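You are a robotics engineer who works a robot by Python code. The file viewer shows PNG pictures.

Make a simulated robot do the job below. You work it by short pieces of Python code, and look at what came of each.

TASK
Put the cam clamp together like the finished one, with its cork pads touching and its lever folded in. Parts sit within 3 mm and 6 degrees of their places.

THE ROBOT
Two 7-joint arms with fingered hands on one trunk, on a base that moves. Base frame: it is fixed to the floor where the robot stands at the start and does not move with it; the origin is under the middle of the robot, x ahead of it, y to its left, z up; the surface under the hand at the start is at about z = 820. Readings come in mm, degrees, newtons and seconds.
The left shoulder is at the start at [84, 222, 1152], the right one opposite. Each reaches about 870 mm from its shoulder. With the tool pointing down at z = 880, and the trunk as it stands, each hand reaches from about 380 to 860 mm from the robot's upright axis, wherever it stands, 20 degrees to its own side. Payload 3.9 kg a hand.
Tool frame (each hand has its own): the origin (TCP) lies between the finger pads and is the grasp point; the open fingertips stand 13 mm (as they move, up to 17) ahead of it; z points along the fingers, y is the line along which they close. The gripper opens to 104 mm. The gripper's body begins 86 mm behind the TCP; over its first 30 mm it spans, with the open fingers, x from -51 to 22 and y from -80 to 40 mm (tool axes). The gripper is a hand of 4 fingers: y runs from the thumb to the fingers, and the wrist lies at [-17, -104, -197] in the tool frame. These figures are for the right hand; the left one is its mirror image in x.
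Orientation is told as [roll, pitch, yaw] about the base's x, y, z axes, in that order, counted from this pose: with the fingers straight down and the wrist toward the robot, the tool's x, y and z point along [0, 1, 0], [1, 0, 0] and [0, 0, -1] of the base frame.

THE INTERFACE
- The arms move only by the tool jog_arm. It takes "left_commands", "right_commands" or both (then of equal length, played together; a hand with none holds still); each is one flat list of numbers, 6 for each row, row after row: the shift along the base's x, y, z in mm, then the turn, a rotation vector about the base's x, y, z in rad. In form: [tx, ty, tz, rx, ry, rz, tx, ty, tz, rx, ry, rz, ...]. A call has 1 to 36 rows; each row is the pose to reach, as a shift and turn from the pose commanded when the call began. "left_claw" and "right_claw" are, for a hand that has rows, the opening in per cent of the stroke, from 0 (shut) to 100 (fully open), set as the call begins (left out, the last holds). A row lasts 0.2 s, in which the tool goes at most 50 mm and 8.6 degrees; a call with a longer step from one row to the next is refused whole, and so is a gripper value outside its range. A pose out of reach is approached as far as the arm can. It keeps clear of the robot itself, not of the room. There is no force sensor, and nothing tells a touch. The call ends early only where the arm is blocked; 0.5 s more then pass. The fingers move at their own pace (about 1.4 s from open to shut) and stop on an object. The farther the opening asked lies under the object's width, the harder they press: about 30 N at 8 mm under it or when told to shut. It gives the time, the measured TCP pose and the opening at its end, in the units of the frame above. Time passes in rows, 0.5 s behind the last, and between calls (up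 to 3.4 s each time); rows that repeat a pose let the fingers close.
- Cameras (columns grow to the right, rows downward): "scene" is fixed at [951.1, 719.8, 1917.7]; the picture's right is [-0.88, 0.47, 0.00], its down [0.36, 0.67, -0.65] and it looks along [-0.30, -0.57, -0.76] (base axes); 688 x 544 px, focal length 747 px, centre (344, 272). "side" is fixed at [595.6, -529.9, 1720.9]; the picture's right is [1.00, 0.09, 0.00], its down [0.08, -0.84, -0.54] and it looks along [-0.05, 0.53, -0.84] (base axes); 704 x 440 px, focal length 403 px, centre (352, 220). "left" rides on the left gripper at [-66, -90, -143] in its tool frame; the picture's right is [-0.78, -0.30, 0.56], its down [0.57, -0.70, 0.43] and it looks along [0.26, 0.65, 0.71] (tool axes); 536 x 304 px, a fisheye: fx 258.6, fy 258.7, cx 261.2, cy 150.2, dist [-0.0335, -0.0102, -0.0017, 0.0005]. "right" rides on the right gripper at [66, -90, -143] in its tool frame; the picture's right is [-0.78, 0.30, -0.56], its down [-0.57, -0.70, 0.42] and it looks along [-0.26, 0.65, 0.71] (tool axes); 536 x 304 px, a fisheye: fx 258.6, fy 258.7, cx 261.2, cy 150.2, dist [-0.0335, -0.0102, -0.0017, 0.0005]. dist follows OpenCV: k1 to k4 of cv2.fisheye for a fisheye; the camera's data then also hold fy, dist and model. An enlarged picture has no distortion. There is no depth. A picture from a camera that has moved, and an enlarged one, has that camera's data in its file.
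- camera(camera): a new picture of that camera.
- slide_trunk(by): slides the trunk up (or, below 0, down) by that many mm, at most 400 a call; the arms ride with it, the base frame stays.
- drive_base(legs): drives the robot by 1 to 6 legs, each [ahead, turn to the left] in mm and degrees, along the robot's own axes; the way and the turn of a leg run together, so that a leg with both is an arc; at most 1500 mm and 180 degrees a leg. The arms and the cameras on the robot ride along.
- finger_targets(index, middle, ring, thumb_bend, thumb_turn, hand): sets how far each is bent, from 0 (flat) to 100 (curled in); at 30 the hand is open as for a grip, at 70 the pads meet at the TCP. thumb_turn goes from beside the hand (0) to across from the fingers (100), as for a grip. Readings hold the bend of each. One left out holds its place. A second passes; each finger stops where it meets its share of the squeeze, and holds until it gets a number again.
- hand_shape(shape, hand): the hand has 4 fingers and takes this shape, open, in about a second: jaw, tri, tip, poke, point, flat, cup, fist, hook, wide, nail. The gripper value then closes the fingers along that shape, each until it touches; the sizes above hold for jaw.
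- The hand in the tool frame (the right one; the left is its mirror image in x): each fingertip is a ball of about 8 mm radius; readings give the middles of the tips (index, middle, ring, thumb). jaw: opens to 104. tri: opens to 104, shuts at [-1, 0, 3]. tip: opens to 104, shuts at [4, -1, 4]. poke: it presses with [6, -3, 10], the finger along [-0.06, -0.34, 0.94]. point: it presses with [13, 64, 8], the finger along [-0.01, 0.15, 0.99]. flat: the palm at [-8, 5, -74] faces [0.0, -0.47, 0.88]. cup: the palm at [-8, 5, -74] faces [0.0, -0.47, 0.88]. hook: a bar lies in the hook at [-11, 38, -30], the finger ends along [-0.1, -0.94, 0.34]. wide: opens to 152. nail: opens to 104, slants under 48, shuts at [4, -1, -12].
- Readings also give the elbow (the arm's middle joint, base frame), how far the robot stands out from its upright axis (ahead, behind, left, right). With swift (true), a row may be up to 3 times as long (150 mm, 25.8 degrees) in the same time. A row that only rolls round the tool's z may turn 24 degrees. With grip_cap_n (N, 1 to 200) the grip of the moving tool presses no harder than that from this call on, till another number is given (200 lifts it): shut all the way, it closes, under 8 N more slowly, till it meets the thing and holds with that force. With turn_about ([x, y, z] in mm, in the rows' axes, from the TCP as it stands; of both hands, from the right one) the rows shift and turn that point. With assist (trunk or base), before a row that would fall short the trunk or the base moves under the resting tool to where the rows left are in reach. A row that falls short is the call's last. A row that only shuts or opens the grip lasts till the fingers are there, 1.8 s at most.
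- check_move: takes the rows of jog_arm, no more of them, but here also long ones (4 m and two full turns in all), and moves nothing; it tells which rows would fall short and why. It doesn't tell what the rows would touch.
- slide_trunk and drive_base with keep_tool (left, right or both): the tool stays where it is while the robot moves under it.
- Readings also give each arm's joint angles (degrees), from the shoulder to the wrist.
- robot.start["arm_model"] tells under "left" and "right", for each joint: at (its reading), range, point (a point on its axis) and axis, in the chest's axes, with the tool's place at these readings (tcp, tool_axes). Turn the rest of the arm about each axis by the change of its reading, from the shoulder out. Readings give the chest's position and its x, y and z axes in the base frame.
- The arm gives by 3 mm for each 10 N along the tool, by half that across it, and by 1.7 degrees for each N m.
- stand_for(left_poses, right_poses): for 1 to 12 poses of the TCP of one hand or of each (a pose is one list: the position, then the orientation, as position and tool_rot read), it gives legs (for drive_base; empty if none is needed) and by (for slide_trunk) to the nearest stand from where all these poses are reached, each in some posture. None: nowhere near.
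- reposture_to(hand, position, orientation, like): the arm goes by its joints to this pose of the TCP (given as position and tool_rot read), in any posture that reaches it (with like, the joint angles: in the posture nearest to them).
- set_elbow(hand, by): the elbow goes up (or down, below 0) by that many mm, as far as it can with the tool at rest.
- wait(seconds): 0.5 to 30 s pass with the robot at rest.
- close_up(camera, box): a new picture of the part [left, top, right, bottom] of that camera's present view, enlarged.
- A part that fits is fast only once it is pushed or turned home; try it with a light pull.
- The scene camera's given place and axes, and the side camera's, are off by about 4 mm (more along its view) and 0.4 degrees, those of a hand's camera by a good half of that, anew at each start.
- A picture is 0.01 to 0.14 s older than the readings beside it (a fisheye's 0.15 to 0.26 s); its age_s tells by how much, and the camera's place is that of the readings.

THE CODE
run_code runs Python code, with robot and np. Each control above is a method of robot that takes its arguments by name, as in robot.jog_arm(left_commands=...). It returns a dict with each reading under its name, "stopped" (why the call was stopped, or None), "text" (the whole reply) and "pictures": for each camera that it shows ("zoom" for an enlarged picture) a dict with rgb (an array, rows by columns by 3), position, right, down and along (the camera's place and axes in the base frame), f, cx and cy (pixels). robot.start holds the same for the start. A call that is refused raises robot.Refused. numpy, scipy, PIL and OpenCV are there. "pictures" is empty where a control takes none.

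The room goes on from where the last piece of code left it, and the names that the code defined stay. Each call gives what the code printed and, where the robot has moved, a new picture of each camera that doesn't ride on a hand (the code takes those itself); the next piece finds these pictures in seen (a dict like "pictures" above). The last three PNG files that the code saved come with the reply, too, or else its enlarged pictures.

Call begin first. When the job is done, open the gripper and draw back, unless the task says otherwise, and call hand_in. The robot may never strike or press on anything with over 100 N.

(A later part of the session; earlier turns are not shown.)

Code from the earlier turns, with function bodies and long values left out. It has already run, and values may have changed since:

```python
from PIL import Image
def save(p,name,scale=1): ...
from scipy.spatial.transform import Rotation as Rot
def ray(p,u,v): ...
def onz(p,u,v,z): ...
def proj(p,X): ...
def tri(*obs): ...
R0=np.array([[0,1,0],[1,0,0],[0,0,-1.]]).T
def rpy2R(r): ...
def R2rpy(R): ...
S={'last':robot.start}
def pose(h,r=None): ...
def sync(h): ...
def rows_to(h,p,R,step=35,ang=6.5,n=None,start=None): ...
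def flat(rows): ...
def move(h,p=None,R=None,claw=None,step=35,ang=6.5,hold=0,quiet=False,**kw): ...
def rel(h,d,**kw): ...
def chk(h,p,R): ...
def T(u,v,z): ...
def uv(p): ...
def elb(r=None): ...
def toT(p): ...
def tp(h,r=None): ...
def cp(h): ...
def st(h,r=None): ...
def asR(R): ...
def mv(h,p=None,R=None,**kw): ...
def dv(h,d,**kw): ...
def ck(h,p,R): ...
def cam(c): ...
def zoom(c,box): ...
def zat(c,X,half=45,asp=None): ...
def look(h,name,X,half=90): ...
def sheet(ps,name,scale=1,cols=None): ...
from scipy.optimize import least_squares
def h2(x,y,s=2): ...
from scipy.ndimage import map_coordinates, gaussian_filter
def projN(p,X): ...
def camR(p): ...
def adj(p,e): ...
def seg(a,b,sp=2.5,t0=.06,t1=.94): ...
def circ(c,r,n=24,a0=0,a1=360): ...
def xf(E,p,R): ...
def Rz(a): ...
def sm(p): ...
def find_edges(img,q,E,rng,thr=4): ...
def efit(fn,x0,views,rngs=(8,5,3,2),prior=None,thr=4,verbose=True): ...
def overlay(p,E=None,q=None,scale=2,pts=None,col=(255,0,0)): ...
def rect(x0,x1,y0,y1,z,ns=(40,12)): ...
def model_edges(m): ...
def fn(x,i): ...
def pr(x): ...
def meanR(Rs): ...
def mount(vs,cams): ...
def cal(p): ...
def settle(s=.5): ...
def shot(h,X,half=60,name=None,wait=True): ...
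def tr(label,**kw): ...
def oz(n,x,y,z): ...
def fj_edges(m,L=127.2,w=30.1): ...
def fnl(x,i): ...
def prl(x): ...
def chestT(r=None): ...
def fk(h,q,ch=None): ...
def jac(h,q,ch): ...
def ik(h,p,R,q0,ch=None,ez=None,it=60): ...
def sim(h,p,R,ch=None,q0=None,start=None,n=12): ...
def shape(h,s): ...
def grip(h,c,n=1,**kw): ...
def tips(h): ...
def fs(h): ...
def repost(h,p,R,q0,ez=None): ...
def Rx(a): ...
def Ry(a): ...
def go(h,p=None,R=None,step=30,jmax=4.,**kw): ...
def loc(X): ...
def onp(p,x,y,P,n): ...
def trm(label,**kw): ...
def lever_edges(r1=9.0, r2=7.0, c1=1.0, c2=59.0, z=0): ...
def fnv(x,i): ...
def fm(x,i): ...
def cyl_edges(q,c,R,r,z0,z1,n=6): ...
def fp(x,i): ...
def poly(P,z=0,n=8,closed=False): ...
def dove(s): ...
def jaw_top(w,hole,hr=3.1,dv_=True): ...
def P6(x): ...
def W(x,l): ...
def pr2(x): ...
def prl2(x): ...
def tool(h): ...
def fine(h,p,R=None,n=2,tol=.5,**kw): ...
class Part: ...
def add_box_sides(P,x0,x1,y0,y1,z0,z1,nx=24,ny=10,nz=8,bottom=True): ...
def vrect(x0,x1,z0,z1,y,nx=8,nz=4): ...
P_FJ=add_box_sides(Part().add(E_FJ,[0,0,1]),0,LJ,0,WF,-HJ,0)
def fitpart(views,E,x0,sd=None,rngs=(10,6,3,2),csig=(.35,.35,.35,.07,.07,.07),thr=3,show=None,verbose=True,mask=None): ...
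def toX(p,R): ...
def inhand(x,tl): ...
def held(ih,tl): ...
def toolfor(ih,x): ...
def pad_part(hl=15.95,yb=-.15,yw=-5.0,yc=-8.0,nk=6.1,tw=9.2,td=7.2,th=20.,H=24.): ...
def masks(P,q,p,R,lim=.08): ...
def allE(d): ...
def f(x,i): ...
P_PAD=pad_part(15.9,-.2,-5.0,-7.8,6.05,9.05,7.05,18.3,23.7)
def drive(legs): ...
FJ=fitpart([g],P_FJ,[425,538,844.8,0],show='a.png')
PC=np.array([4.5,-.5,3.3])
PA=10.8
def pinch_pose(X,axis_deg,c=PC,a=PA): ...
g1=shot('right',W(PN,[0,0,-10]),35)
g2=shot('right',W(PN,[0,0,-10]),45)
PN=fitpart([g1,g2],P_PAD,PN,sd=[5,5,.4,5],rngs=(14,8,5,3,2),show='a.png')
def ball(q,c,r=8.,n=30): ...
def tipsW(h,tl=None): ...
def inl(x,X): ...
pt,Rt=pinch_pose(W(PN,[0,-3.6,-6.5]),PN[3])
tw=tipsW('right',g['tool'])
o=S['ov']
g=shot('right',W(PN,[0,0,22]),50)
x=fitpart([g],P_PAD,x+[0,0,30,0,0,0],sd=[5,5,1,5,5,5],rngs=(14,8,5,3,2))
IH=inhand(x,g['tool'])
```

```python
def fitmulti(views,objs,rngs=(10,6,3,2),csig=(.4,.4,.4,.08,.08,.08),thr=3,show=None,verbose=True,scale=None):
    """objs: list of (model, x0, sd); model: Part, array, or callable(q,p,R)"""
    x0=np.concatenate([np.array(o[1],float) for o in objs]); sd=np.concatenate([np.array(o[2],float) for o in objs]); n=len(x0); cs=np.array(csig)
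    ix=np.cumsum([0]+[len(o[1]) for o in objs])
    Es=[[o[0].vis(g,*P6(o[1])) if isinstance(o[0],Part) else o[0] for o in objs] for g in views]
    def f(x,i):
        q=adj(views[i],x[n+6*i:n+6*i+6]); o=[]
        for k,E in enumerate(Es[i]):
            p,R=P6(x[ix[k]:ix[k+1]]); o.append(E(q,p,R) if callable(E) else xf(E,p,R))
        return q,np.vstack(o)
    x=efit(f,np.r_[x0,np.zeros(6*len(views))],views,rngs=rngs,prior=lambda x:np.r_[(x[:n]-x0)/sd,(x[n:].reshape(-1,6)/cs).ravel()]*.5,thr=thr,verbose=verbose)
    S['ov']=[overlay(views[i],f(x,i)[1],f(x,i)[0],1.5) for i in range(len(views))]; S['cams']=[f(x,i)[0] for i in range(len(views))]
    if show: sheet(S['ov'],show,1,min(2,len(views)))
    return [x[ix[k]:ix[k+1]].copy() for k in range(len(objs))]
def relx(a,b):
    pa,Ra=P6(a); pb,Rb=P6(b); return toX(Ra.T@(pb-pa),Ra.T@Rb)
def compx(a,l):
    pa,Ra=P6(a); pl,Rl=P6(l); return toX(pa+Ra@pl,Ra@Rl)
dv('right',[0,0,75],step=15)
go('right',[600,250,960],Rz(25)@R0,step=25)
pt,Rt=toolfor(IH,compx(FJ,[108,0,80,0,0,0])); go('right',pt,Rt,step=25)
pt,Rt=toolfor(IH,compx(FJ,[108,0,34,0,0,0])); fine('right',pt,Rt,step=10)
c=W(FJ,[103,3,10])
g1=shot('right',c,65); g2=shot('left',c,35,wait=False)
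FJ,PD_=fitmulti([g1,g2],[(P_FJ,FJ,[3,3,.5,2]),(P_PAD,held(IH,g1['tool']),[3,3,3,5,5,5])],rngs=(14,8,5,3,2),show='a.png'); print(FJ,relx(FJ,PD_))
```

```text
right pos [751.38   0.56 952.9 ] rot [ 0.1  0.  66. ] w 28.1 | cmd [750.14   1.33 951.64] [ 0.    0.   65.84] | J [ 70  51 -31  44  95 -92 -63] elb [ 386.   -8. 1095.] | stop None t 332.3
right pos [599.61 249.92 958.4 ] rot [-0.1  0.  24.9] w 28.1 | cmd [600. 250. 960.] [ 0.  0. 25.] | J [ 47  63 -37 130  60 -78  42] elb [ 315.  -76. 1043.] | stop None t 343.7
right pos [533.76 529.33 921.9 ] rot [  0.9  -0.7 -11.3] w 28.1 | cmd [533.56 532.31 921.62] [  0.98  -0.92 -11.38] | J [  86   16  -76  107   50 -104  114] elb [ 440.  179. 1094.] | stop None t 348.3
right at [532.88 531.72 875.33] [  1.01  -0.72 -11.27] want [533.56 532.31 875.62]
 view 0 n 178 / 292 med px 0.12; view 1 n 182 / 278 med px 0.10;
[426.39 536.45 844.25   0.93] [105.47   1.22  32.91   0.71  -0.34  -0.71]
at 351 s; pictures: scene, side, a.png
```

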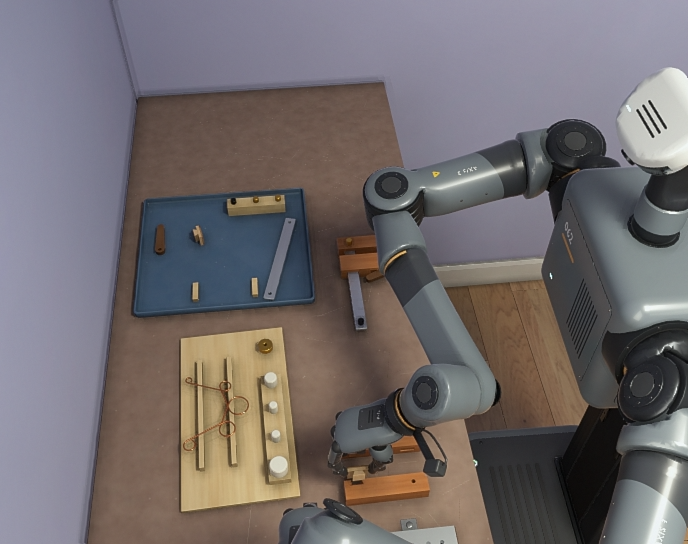

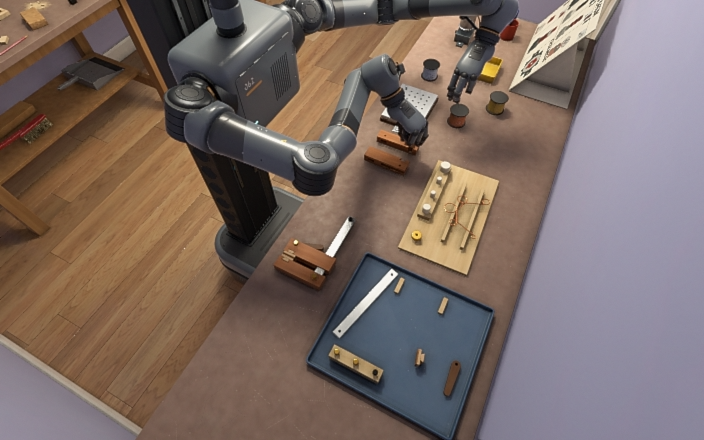

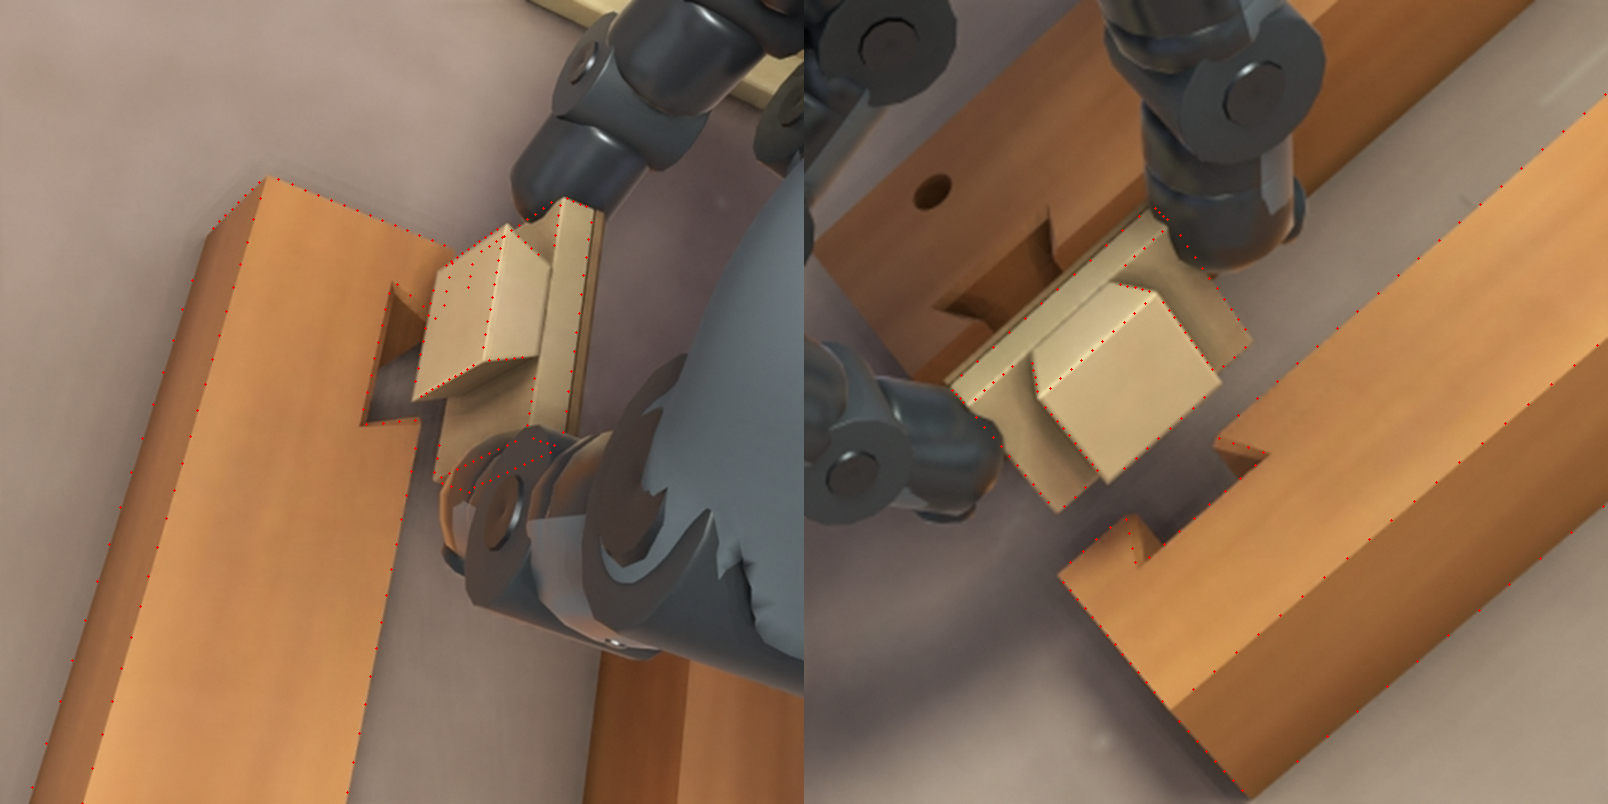

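```python
def correct(h,cur,want,gain=1.,step=3,rot=True):
    """move hand h so that the held part goes from pose cur to pose want"""
    p0,Ra=P6(cur); p1,Rb=P6(want); D=Rb@Ra.T if rot else np.eye(3)
    if gain!=1: D=Rot.from_rotvec(Rot.from_matrix(D).as_rotvec()*gain).as_matrix(); p1=p0+(p1-p0)*gain
    t=tp(h)[0]; c,Rc=cp(h); dt=p1+D@(t-p0)-t
    r=mv(h,c+dt,D@Rc,step=step,ang=1.5,quiet=True)
    return toX(p1,D@Ra)
def padmeas(J,PJ,x,show='a.png',rngs=(8,5,3,2),hl=35):
    c=W(x,[0,3,-15]); g1=shot('right',c,65); g2=shot('left',c,hl,wait=False); S['g']=(g1,g2)
    J,x=fitmulti([g1,g2],[(PJ,J,[3,3,.5,2]),(P_PAD,x,[3,3,3,5,5,5])],rngs=rngs,show=show,verbose=False); print('jaw',J,'pad rel',relx(J,x)); return J,x
PD_=correct('right',PD_,compx(FJ,[108,-2,27,0,0,0])); FJ,PD_=padmeas(FJ,P_FJ,PD_)
PD_=correct('right',PD_,compx(FJ,[108,-1.5,21,0,0,0])); FJ,PD_=padmeas(FJ,P_FJ,PD_)
PD_=correct('right',PD_,compx(FJ,[108,-0.2,20,0,0,0]),rot=False); FJ,PD_=padmeas(FJ,P_FJ,PD_)
```

```text
jaw [426.97 537.22 844.56   0.9 ] pad rel [108.55  -3.12  23.1   -2.57  -6.24  -0.56]
jaw [426.63 537.04 844.42   0.86] pad rel [107.41  -0.05  23.91   2.06   5.94  -0.23]
jaw [426.53 537.49 844.     0.93] pad rel [107.91  -1.73  20.29   2.61   5.62  -2.05]
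at 356 s; pictures: scene, side, a.png
```

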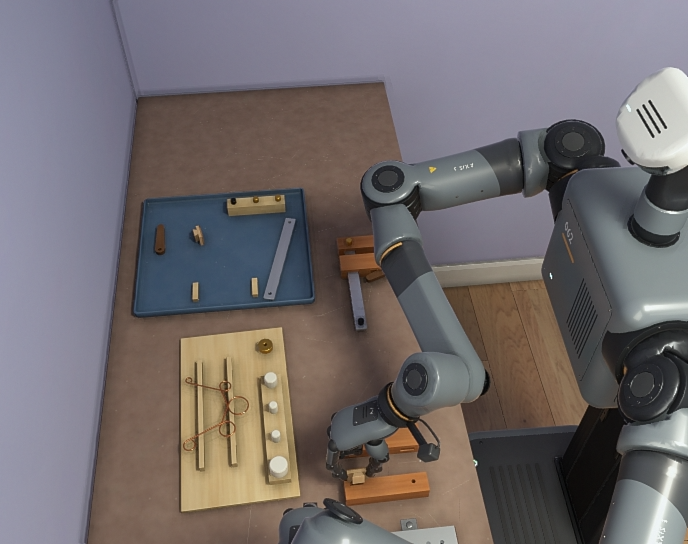

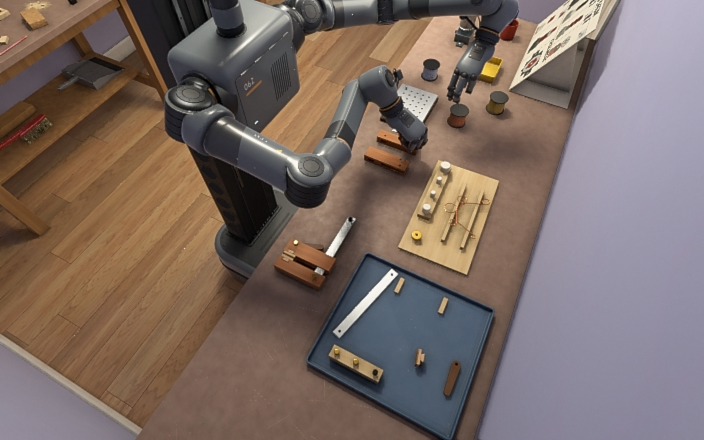

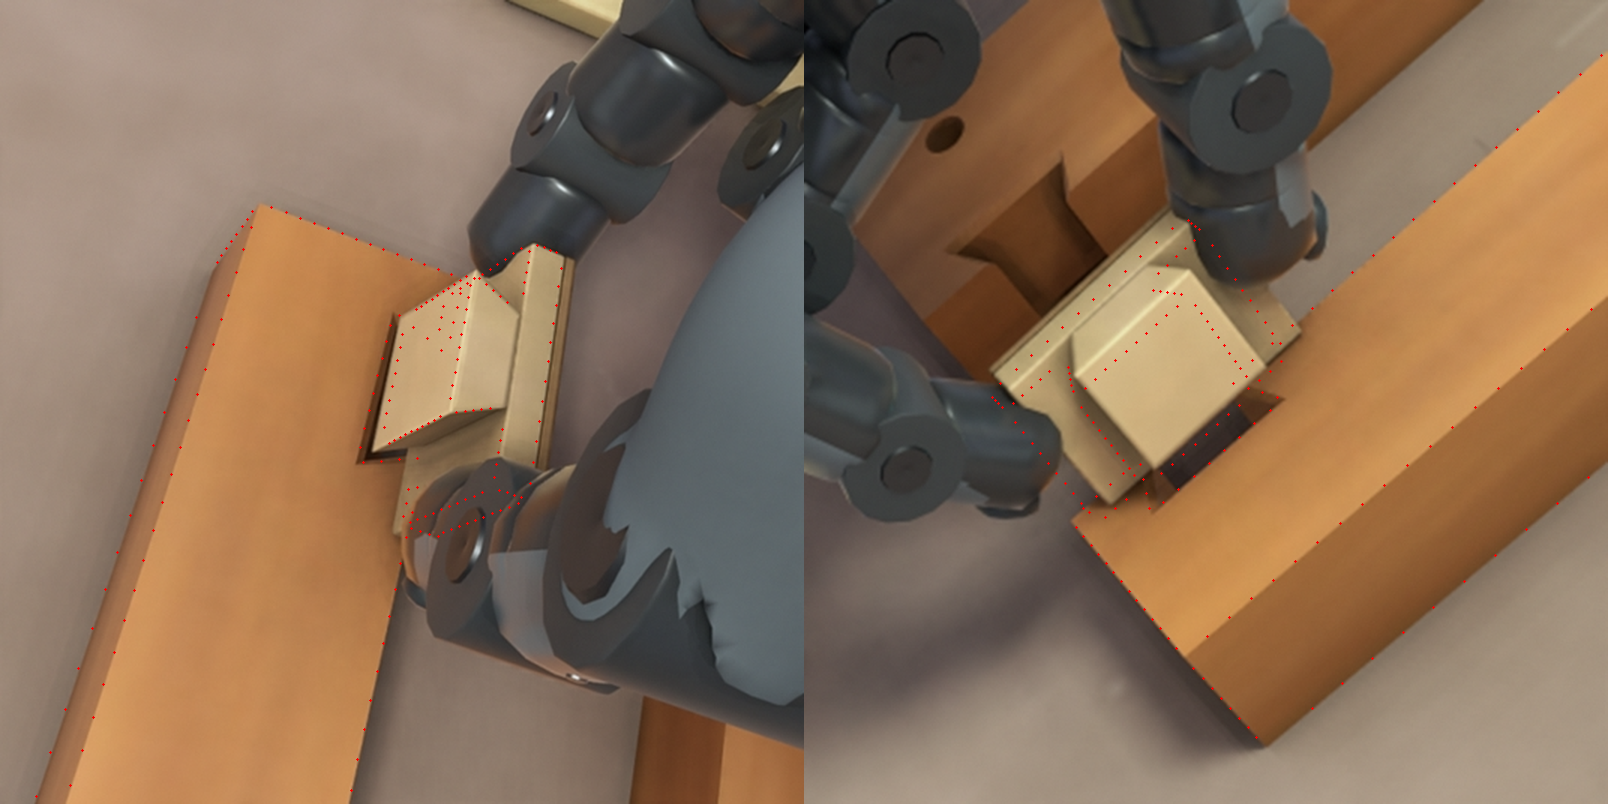

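```python
dv('right',[0,0,8],step=3)
def grads(p):
    if '_g' not in p:
        im=gaussian_filter(np.asarray(p['rgb'],float),(1.2,1.2,0)); p['_g']=(np.gradient(im,axis=1),np.gradient(im,axis=0))
    return p['_g']
def escore(img,q,E):
    gx,gy=grads(img); a=projN(q,E[:,:3]); t=projN(q,E[:,:3]+E[:,3:]*.5)-a; t/=np.linalg.norm(t,axis=1)[:,None]+1e-9
    H,Wd=gx.shape[:2]; i=np.round(a).astype(int); ok=(i[:,0]>=0)&(i[:,0]<Wd)&(i[:,1]>=0)&(i[:,1]<H); i=i[ok]; t=t[ok]
    X=gx[i[:,1],i[:,0]];Y=gy[i[:,1],i[:,0]]
    gn=np.linalg.norm(-t[:,1:2]*X+t[:,0:1]*Y,axis=1); gt=np.linalg.norm(t[:,0:1]*X+t[:,1:2]*Y,axis=1)
    return np.tanh(np.clip(gn-1.5*gt,0,None)/6).sum()
def presearch(view,Es,rad=3.,st_=.2):
    """shift of edges Es (world) across the line of sight that scores best"""
    c=Es[:,:3].mean(0); w=c-view['position']; w/=np.linalg.norm(w); a=np.cross(w,view['down']); a/=np.linalg.norm(a); b=np.cross(w,a)
    best=(-1,None)
    for s in np.arange(-rad,rad+.01,st_):
        for t in np.arange(-rad,rad+.01,st_):
            d=s*a+t*b; E=Es.copy(); E[:,:3]+=d; sc_=escore(view,view,E)*(1-.03*(s*s+t*t)/rad**2)
            if sc_>best[0]: best=(sc_,d)
    return best[1],w
def fitmulti(views,objs,rngs=(4,3,2,1.5),csig=(.4,.4,.4,.08,.08,.08),thr=3,show=None,verbose=True,rad=3.5):
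    x0=np.concatenate([np.array(o[1],float) for o in objs]); sd=np.concatenate([np.array(o[2],float) for o in objs]); n=len(x0); cs=np.array(csig)
    ix=np.cumsum([0]+[len(o[1]) for o in objs])
    Es=[[o[0].vis(g,*P6(o[1])) if isinstance(o[0],Part) else o[0] for o in objs] for g in views]
    def fe(x,i,k,q):
        p,R=P6(x[ix[k]:ix[k+1]]); E=Es[i][k]; return E(q,p,R) if callable(E) else xf(E,p,R)
    def f(x,i):
        q=adj(views[i],x[n+6*i:n+6*i+6]); return q,np.vstack([fe(x,i,k,q) for k in range(len(objs))])
    pri=lambda x:np.r_[(x[:n]-x0)/sd,(x[n:].reshape(-1,6)/cs).ravel()]*.5
    x=np.r_[x0,np.zeros(6*len(views))]
    if rad:
        tg=[]
        for i,g in enumerate(views):
            for k in range(len(objs)):
                E=fe(x,i,k,g); a=projN(g,E[:,:3]); H,Wd=g['rgb'].shape[:2]; ins=(a[:,0]>0)&(a[:,0]<Wd)&(a[:,1]>0)&(a[:,1]<H)
                if ins.sum()<8: continue
                d,w=presearch(g,E[ins],rad); tg.append((i,k,ins,projN(g,(E[ins,:3]+d).mean(0))))
        def r0(x):
            o=[]
            for i,k,ins,t in tg:
                q=adj(views[i],x[n+6*i:n+6*i+6]); o.append((projN(q,fe(x,i,k,q)[ins,:3].mean(0))-t).ravel()*1.5)
            rot=np.concatenate([(x[ix[k]+3:ix[k+1]]-x0[ix[k]+3:ix[k+1]])*10 for k in range(len(objs))])
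            return np.r_[np.concatenate(o),pri(x),rot]
        x=least_squares(r0,x).x
    x=efit(f,x,views,rngs=rngs,prior=pri,thr=thr,verbose=False)
    Q=[]
    for i,g in enumerate(views):
        q=f(x,i)[0]; row=[]
        for k in range(len(objs)):
            E=fe(x,i,k,q); t,nn,ok=find_edges(sm(g),q,E,3,thr); e=np.abs(((projN(q,E[:,:3])-t)*nn).sum(1)); a=projN(q,E[:,:3]); H,Wd=g['rgb'].shape[:2]
            ins=(a[:,0]>3)&(a[:,0]<Wd-4)&(a[:,1]>3)&(a[:,1]<H-4); row.append('%d/%d'%((ok&(e<.8)).sum(),ins.sum()))
        Q.append(row)
    if verbose: print(' inliers',Q)
    S['ov']=[overlay(views[i],f(x,i)[1],f(x,i)[0],1.5) for i in range(len(views))]; S['cams']=[f(x,i)[0] for i in range(len(views))]
    if show: sheet(S['ov'],show,1,min(2,len(views)))
    return [x[ix[k]:ix[k+1]].copy() for k in range(len(objs))]
def padmeas(J,PJ,show='a.png',hl=35,rad=3.5,x=None):
    global IH
    settle(); x0=held(IH,tool('right')) if x is None else x
    c=W(x0,[0,3,-15]); g1=shot('right',c,65,wait=False); g2=shot('left',c,hl,wait=False); S['g']=(g1,g2)
    J,x=fitmulti([g1,g2],[(PJ,J,[2,2,.5,1]),(P_PAD,x0,[2,2,2,3,3,3])],show=show,rad=rad); print('jaw',J,'pad rel',relx(J,x),'vs in-hand',x-x0)
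    return J,x
FJ,PD_=padmeas(FJ,P_FJ)
```

```text
right pos [535.4 531.4 870.1] rot [ 7.3  1.8 -9.4] w 25.3 | cmd [534.88 531.53 870.67] [ 7.2   1.52 -9.42] | J [ 79  19 -81 109  43 -94 116] elb [ 438.  152. 1069.] | stop None t 356.7
 inliers [['76/86', '79/118'], ['75/81', '84/104']]
jaw [426.33 537.08 844.04   1.02] pad rel [106.13  -0.58  31.55   1.45   7.26   1.74] vs in-hand [-2.25  0.09  1.24 -0.69  0.53  0.47]
at 357 s; pictures: scene, side, a.png
```

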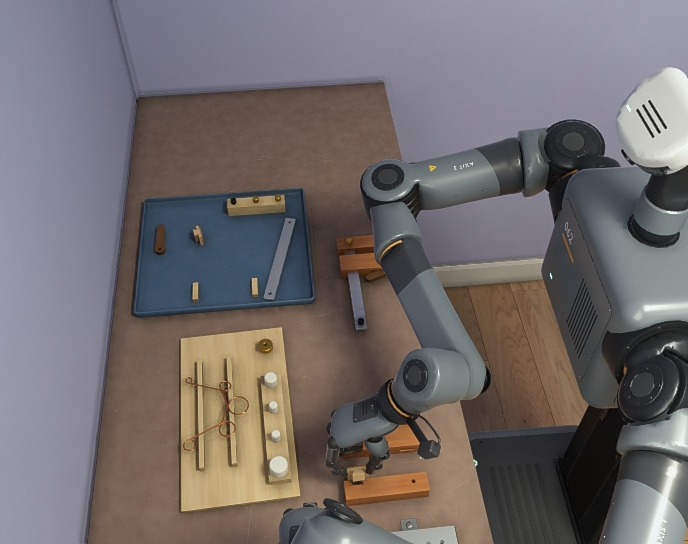

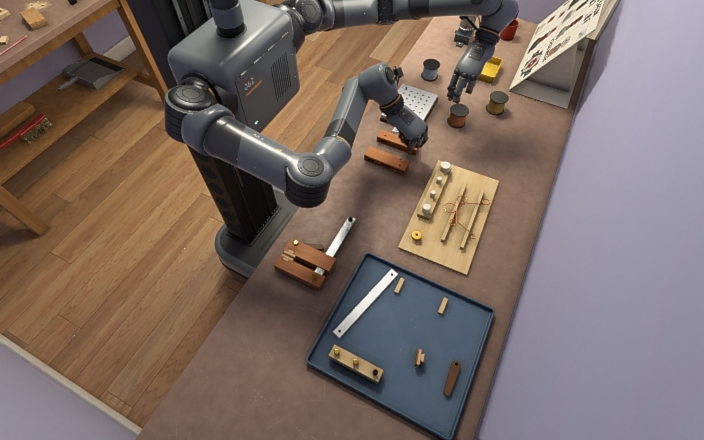

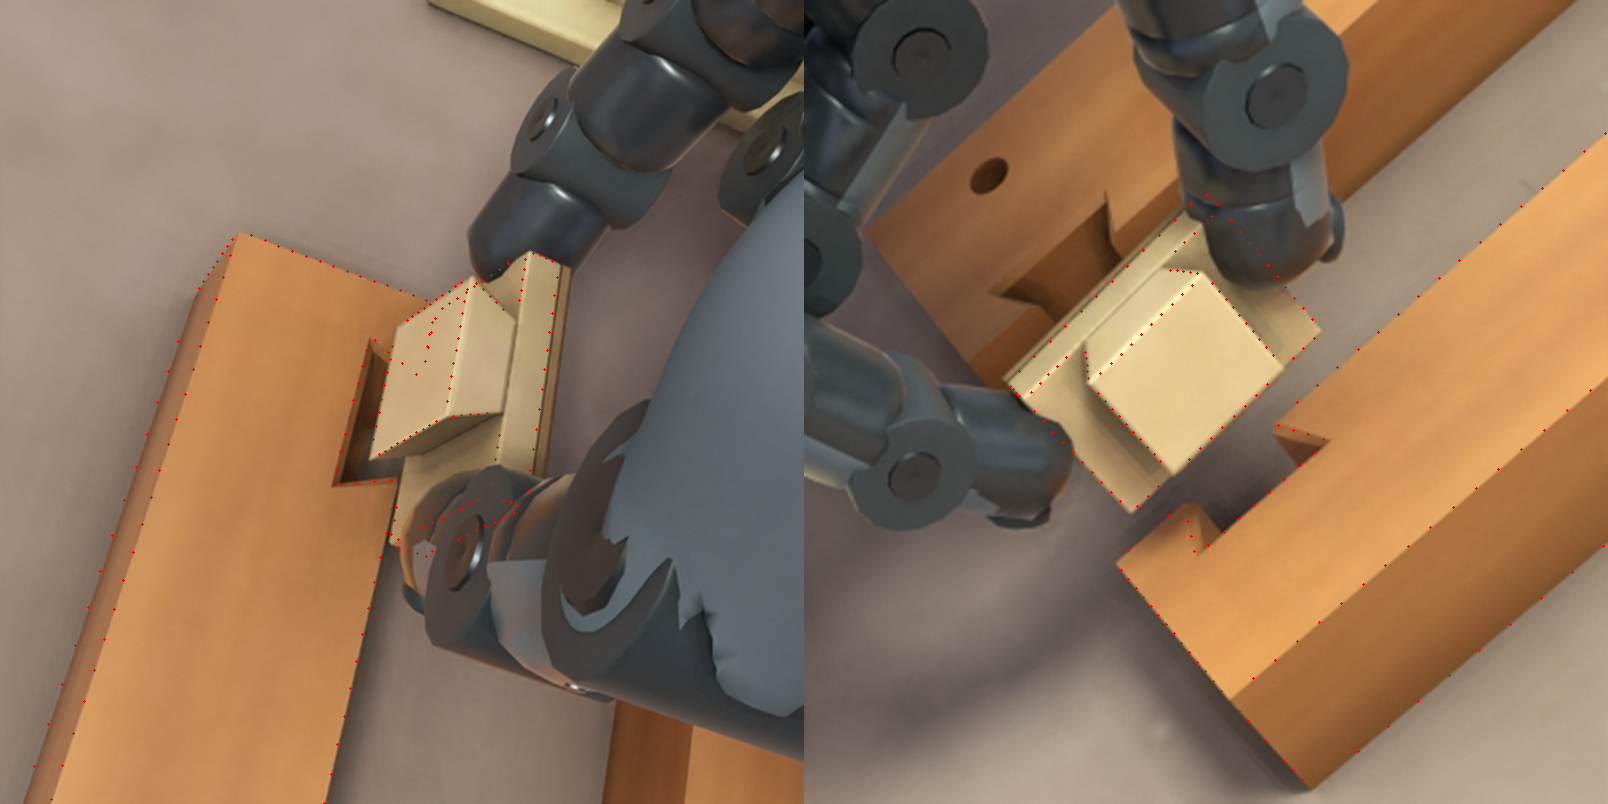

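```python
IH=inhand(PD_,S['g'][0]['tool']); fs('right'); print(inl(PD_,tipsW('right')))
correct('right',PD_,compx(FJ,[108,-2,27,0,0,0])); FJ,PD_=padmeas(FJ,P_FJ); IH=inhand(PD_,S['g'][0]['tool']); fs('right')
r=relx(FJ,PD_)
if np.abs(r[3:]).max()<2 and abs(r[1]+2)<1.5:
    correct('right',PD_,compx(FJ,[108,-1.3,21,0,0,0])); FJ,PD_=padmeas(FJ,P_FJ); IH=inhand(PD_,S['g'][0]['tool']); fs('right')
```

```text
right tip w 25.3 bend [63.0, 100.0, 100.0, 60.0, 100.0] tips [[8.8, 18.3, 4.2], [-11.5, -2.5, -56.6], [-29.7, -5.3, -64.6], [-0.1, -22.0, 3.2]]
[[ 22.33  -2.77  -7.84]
 [ -3.71 -18.68  52.24]
 [-10.35 -35.96  60.  ]
 [-18.95  -3.32  -7.91]]
 inliers [['77/84', '75/118'], ['75/81', '85/104']]
jaw [426.12 536.62 843.93   0.95] pad rel [108.05  -2.68  26.41   0.06   0.18   0.24] vs in-hand [-0.03  0.57  0.4   0.44  0.31  0.32]
right tip w 25.3 bend [63.0, 100.0, 100.0, 60.0, 100.0] tips [[8.8, 18.3, 4.2], [-11.5, -2.5, -56.6], [-29.7, -5.3, -64.6], [-0.1, -22.0, 3.2]]
 inliers [['75/86', '79/118'], ['75/84', '74/104']]
jaw [426.33 536.87 844.15   0.94] pad rel [108.5   -1.93  21.41   0.16   0.35   0.28] vs in-hand [-0.2  -0.56 -0.33 -0.01  0.13  0.05]
right tip w 25.3 bend [63.0, 100.0, 100.0, 60.0, 100.0] tips [[8.8, 18.3, 4.2], [-11.5, -2.5, -56.6], [-29.7, -5.3, -64.6], [-0.1, -22.0, 3.2]]
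at 360 s; pictures: scene, side, a.png
```

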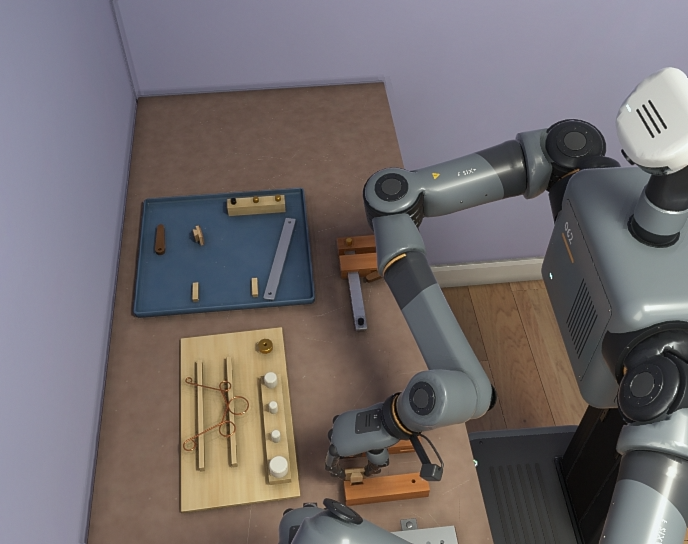

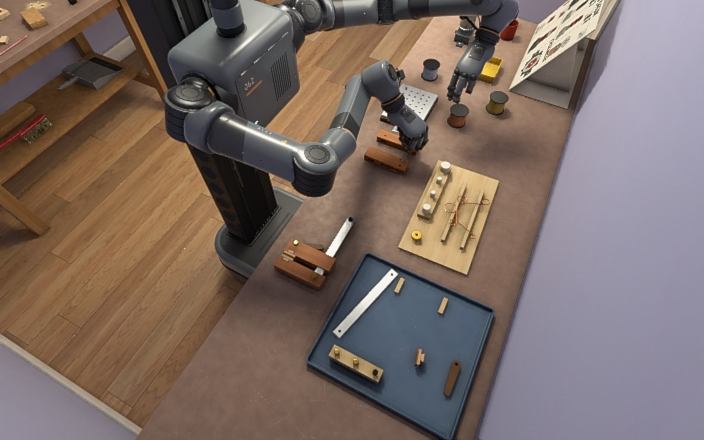

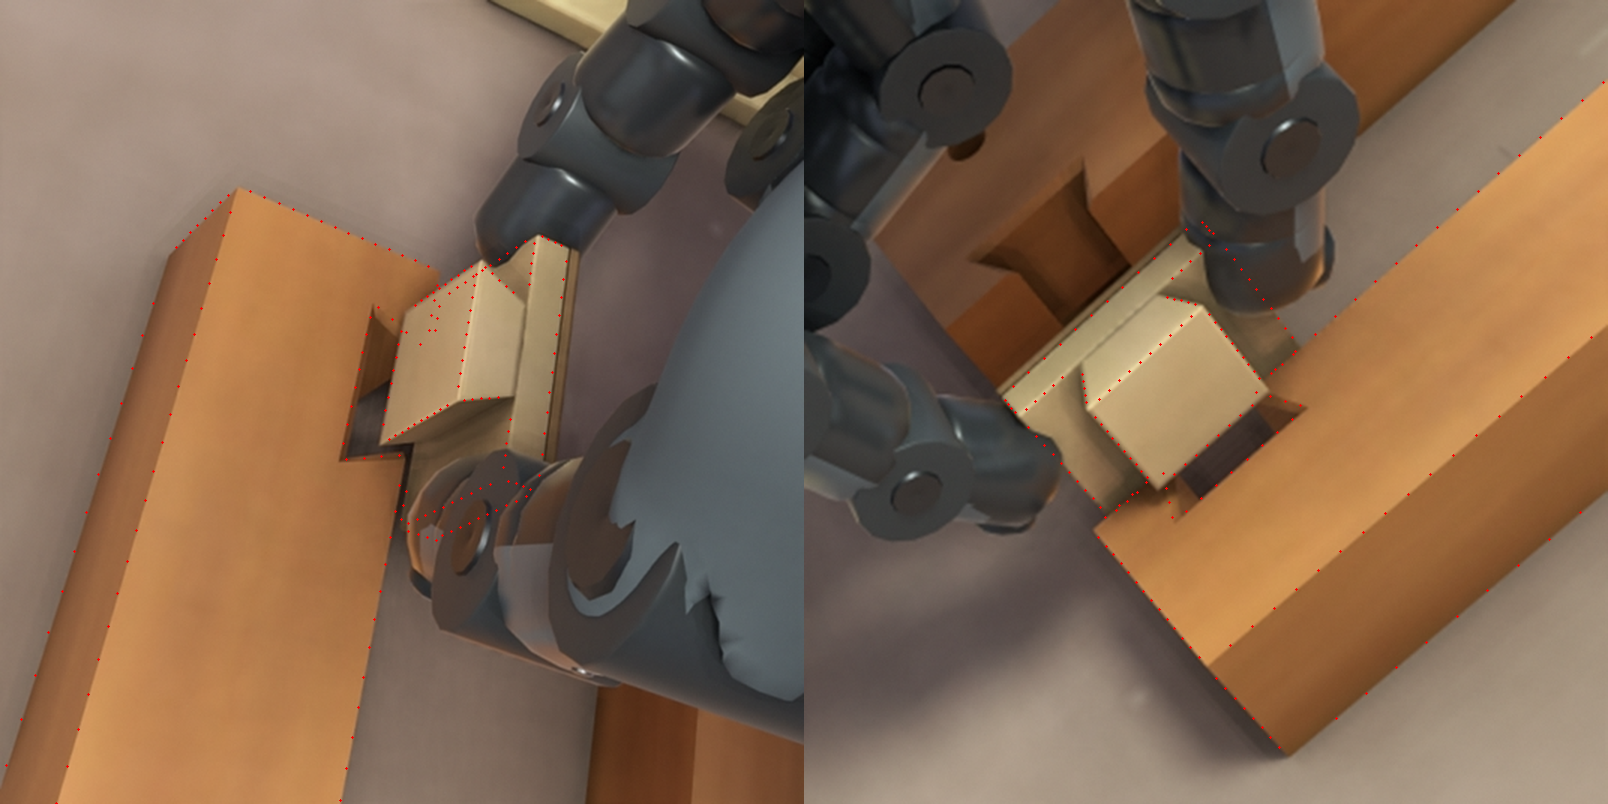

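```python
def upd():
    global IH
    IH=inhand(PD_,S['g'][0]['tool'])
correct('right',PD_,compx(FJ,[108,0,20,0,0,0]),rot=False); FJ,PD_=padmeas(FJ,P_FJ); upd()
r=relx(FJ,PD_)
if abs(r[0]-108)>.4 or abs(r[1])>.4:
    correct('right',PD_,compx(FJ,[108,0,19.5,0,0,0]),rot=False); FJ,PD_=padmeas(FJ,P_FJ); upd(); r=relx(FJ,PD_)
if abs(r[0]-108)<.7 and abs(r[1])<.6:
    correct('right',PD_,compx(FJ,[108,0,15,0,0,0]),rot=False,step=1.5); FJ,PD_=padmeas(FJ,P_FJ); upd(); fs('right'); print(inl(PD_,tipsW('right')))
```

```text
inliers [['70/88', '76/118'], ['81/87', '83/104']]
jaw [426.7  536.69 844.4    1.69] pad rel [107.28   0.12  19.81  -0.65  -0.85   0.73] vs in-hand [ 0.02  0.49 -0.03 -0.06 -1.17  0.48]
 inliers [['73/87', '77/118'], ['81/88', '82/104']]
jaw [426.59 537.19 844.04   1.7 ] pad rel [108.53   0.07  19.66  -0.67  -0.88   0.64] vs in-hand [ 0.08 -0.35  0.64 -0.02  0.04 -0.08]
 inliers [['53/88', '78/118'], ['56/88', '69/104']]
jaw [426.35 536.24 844.92   1.78] pad rel [107.91   0.6   17.33   0.1   -2.51   1.21] vs in-hand [ 0.6   0.16 -0.05  0.86 -1.89  0.55]
right tip w 25.0 bend [62.0, 100.0, 100.0, 60.0, 100.0] tips [[8.8, 18.3, 4.2], [-11.5, -2.5, -56.6], [-29.7, -5.3, -64.6], [-2.0, -22.8, 3.2]]
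[[ 21.98  -3.18  -8.1 ]
 [ -5.77 -21.18  50.61]
 [-12.95 -38.65  57.44]
 [-20.49  -4.48  -9.24]]
at 364 s; pictures: scene, side, a.png
```

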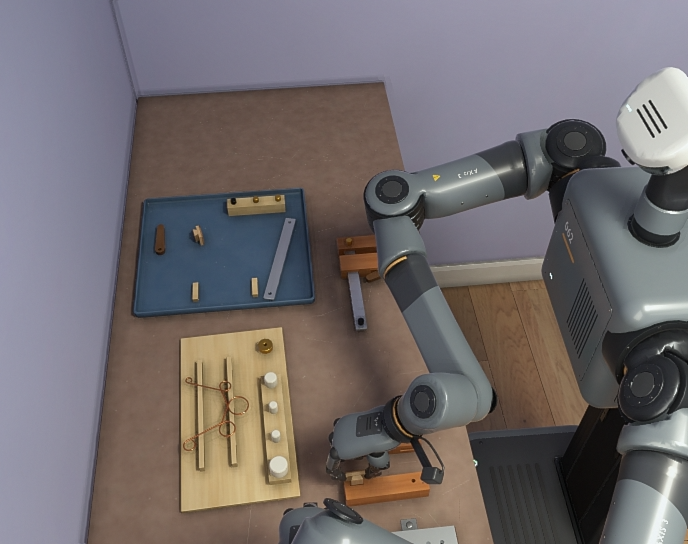

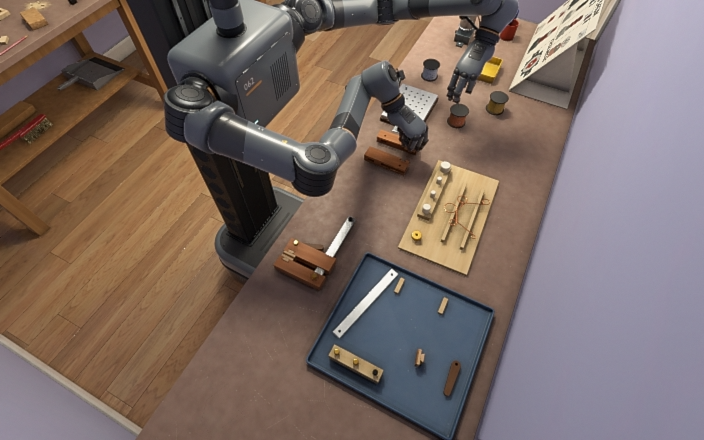

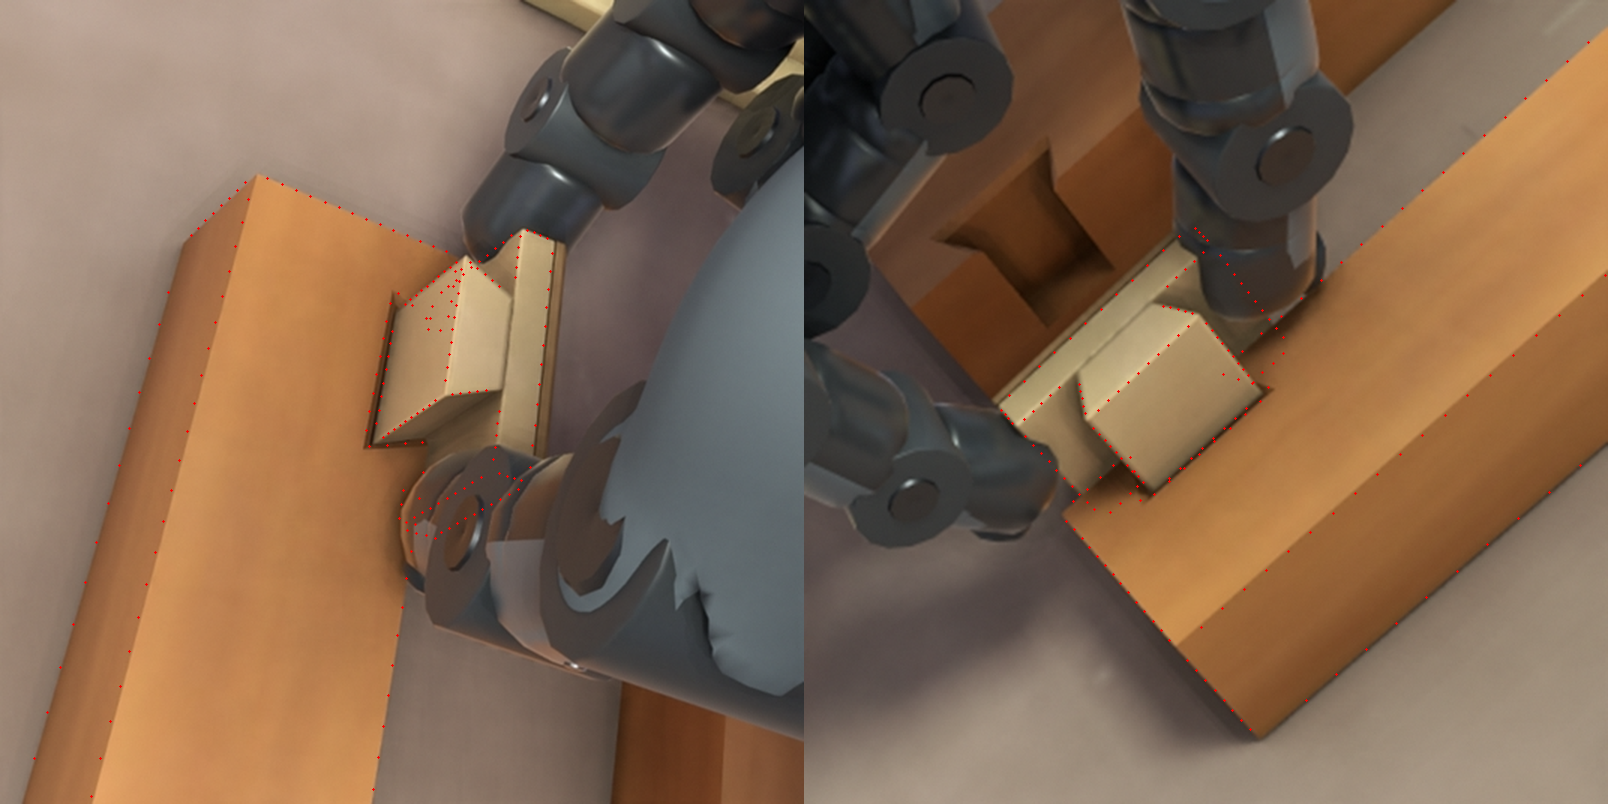

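```python
g1,g2=S['g']
J6,x=fitmulti([g1,g2],[(P_FJ,np.r_[FJ,0,0],[2,2,.5,1,2,2]),(P_PAD,PD_,[2,2,2,3,3,3])],rngs=(6,4,3,2,1.5),show='a.png'); print(J6,relx(J6,x)); st('right')
save(zat('left',W(PD_,[0,3,-17]),16),'b.png',2)
```

```text
inliers [['66/88', '78/118'], ['73/88', '70/104']]
[426.39 536.31 844.87   1.77   1.07   0.04] [107.89   1.01  17.5    0.11  -3.35   1.15]
right pos [535.87 532.36 858.  ] rot [  0.6  -1.6 -11.1] w 25.0 | cmd [536.4  532.55 855.38] [  0.32  -1.94 -10.81] | J [ 82  14 -84 104  44 -99 116] elb [ 434.  184. 1068.] | stop None t 364.3
at 364 s; pictures: a.png, b.png
```

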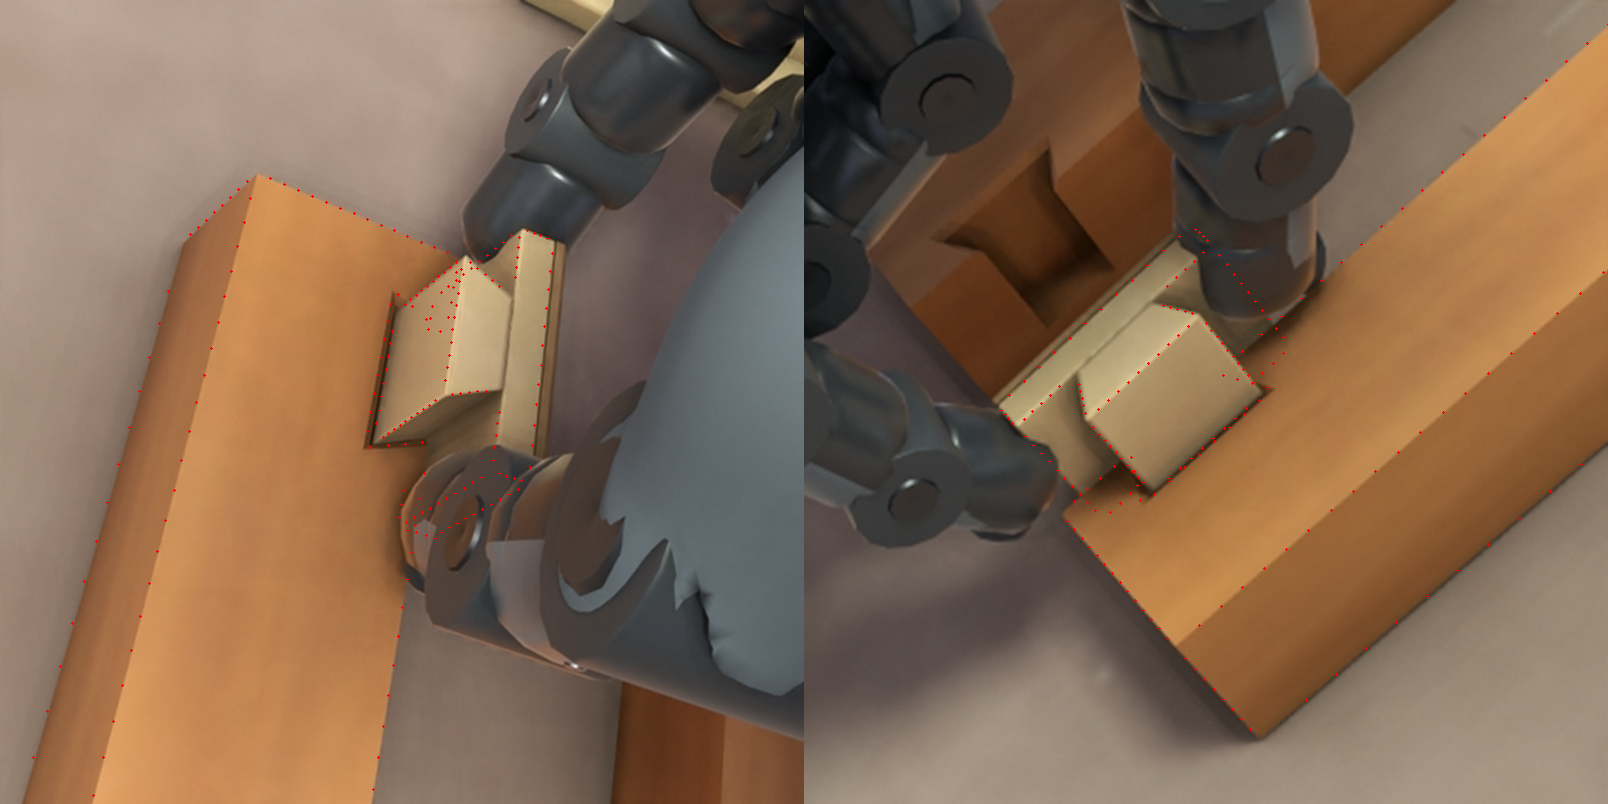

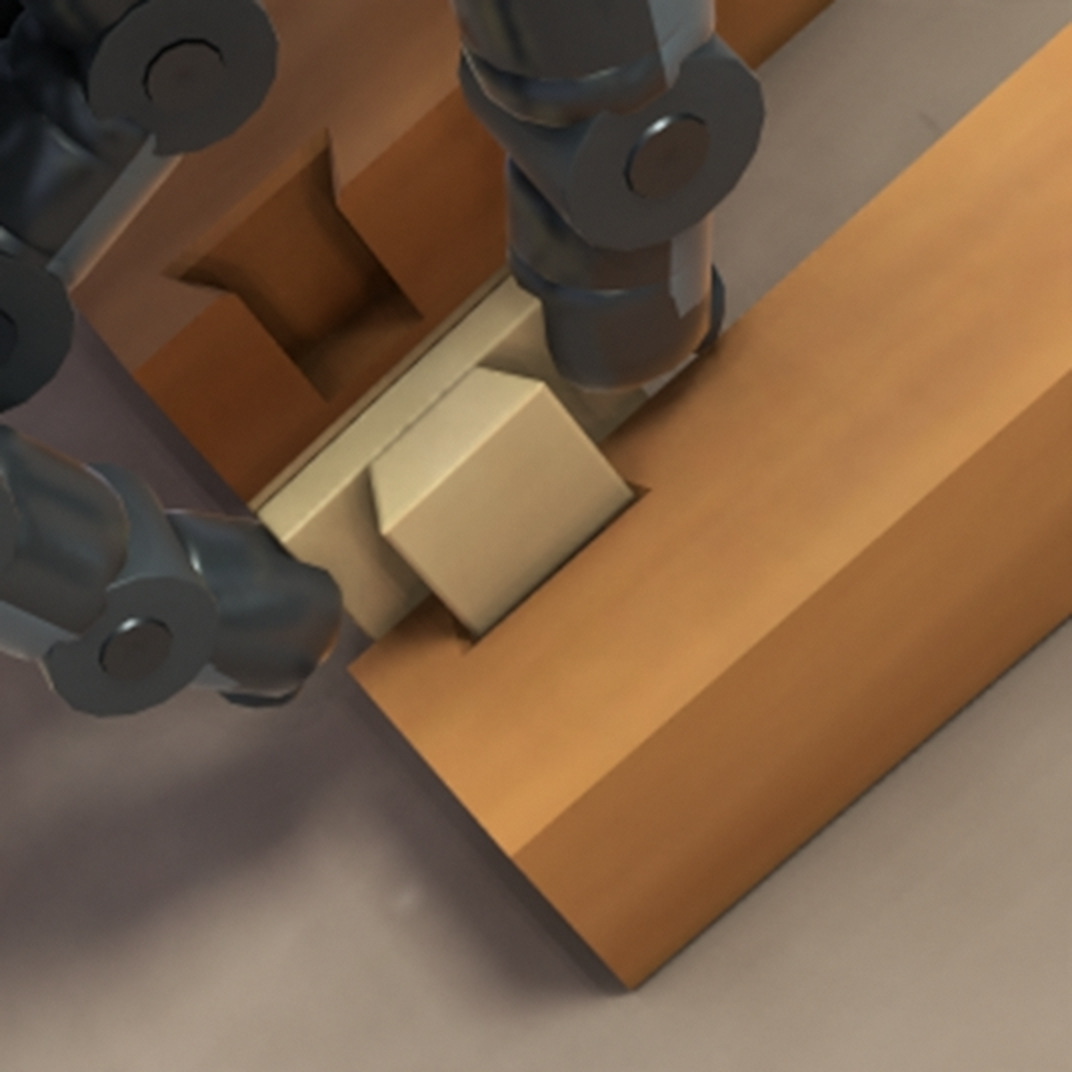

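```python
dv('right',[0,0,1.6],step=1)
grip('right',37,n=2); fs('right')
settle(); c=W(FJ,[108,3,0]); g1=shot('right',c,65,wait=False); g2=shot('left',c,25,wait=False); sheet([g1,g2],'a.png',1.5)
```

```text
right pos [536.69 530.64 857.8 ] rot [  0.4  -1.6 -11.1] w 25.0 | cmd [536.4  532.55 856.98] [  0.32  -1.94 -10.81] | J [ 82  14 -84 104  44 -99 116] elb [ 434.  184. 1068.] | stop None t 364.9
right tip w 39.6 bend [56.0, 93.0, 95.0, 54.0, 100.0] tips [[8.0, 25.9, 4.3], [-11.3, -2.9, -47.1], [-30.1, -6.8, -54.2], [0.0, -28.9, 1.7]]
at 367 s; pictures: scene, side, a.png
```

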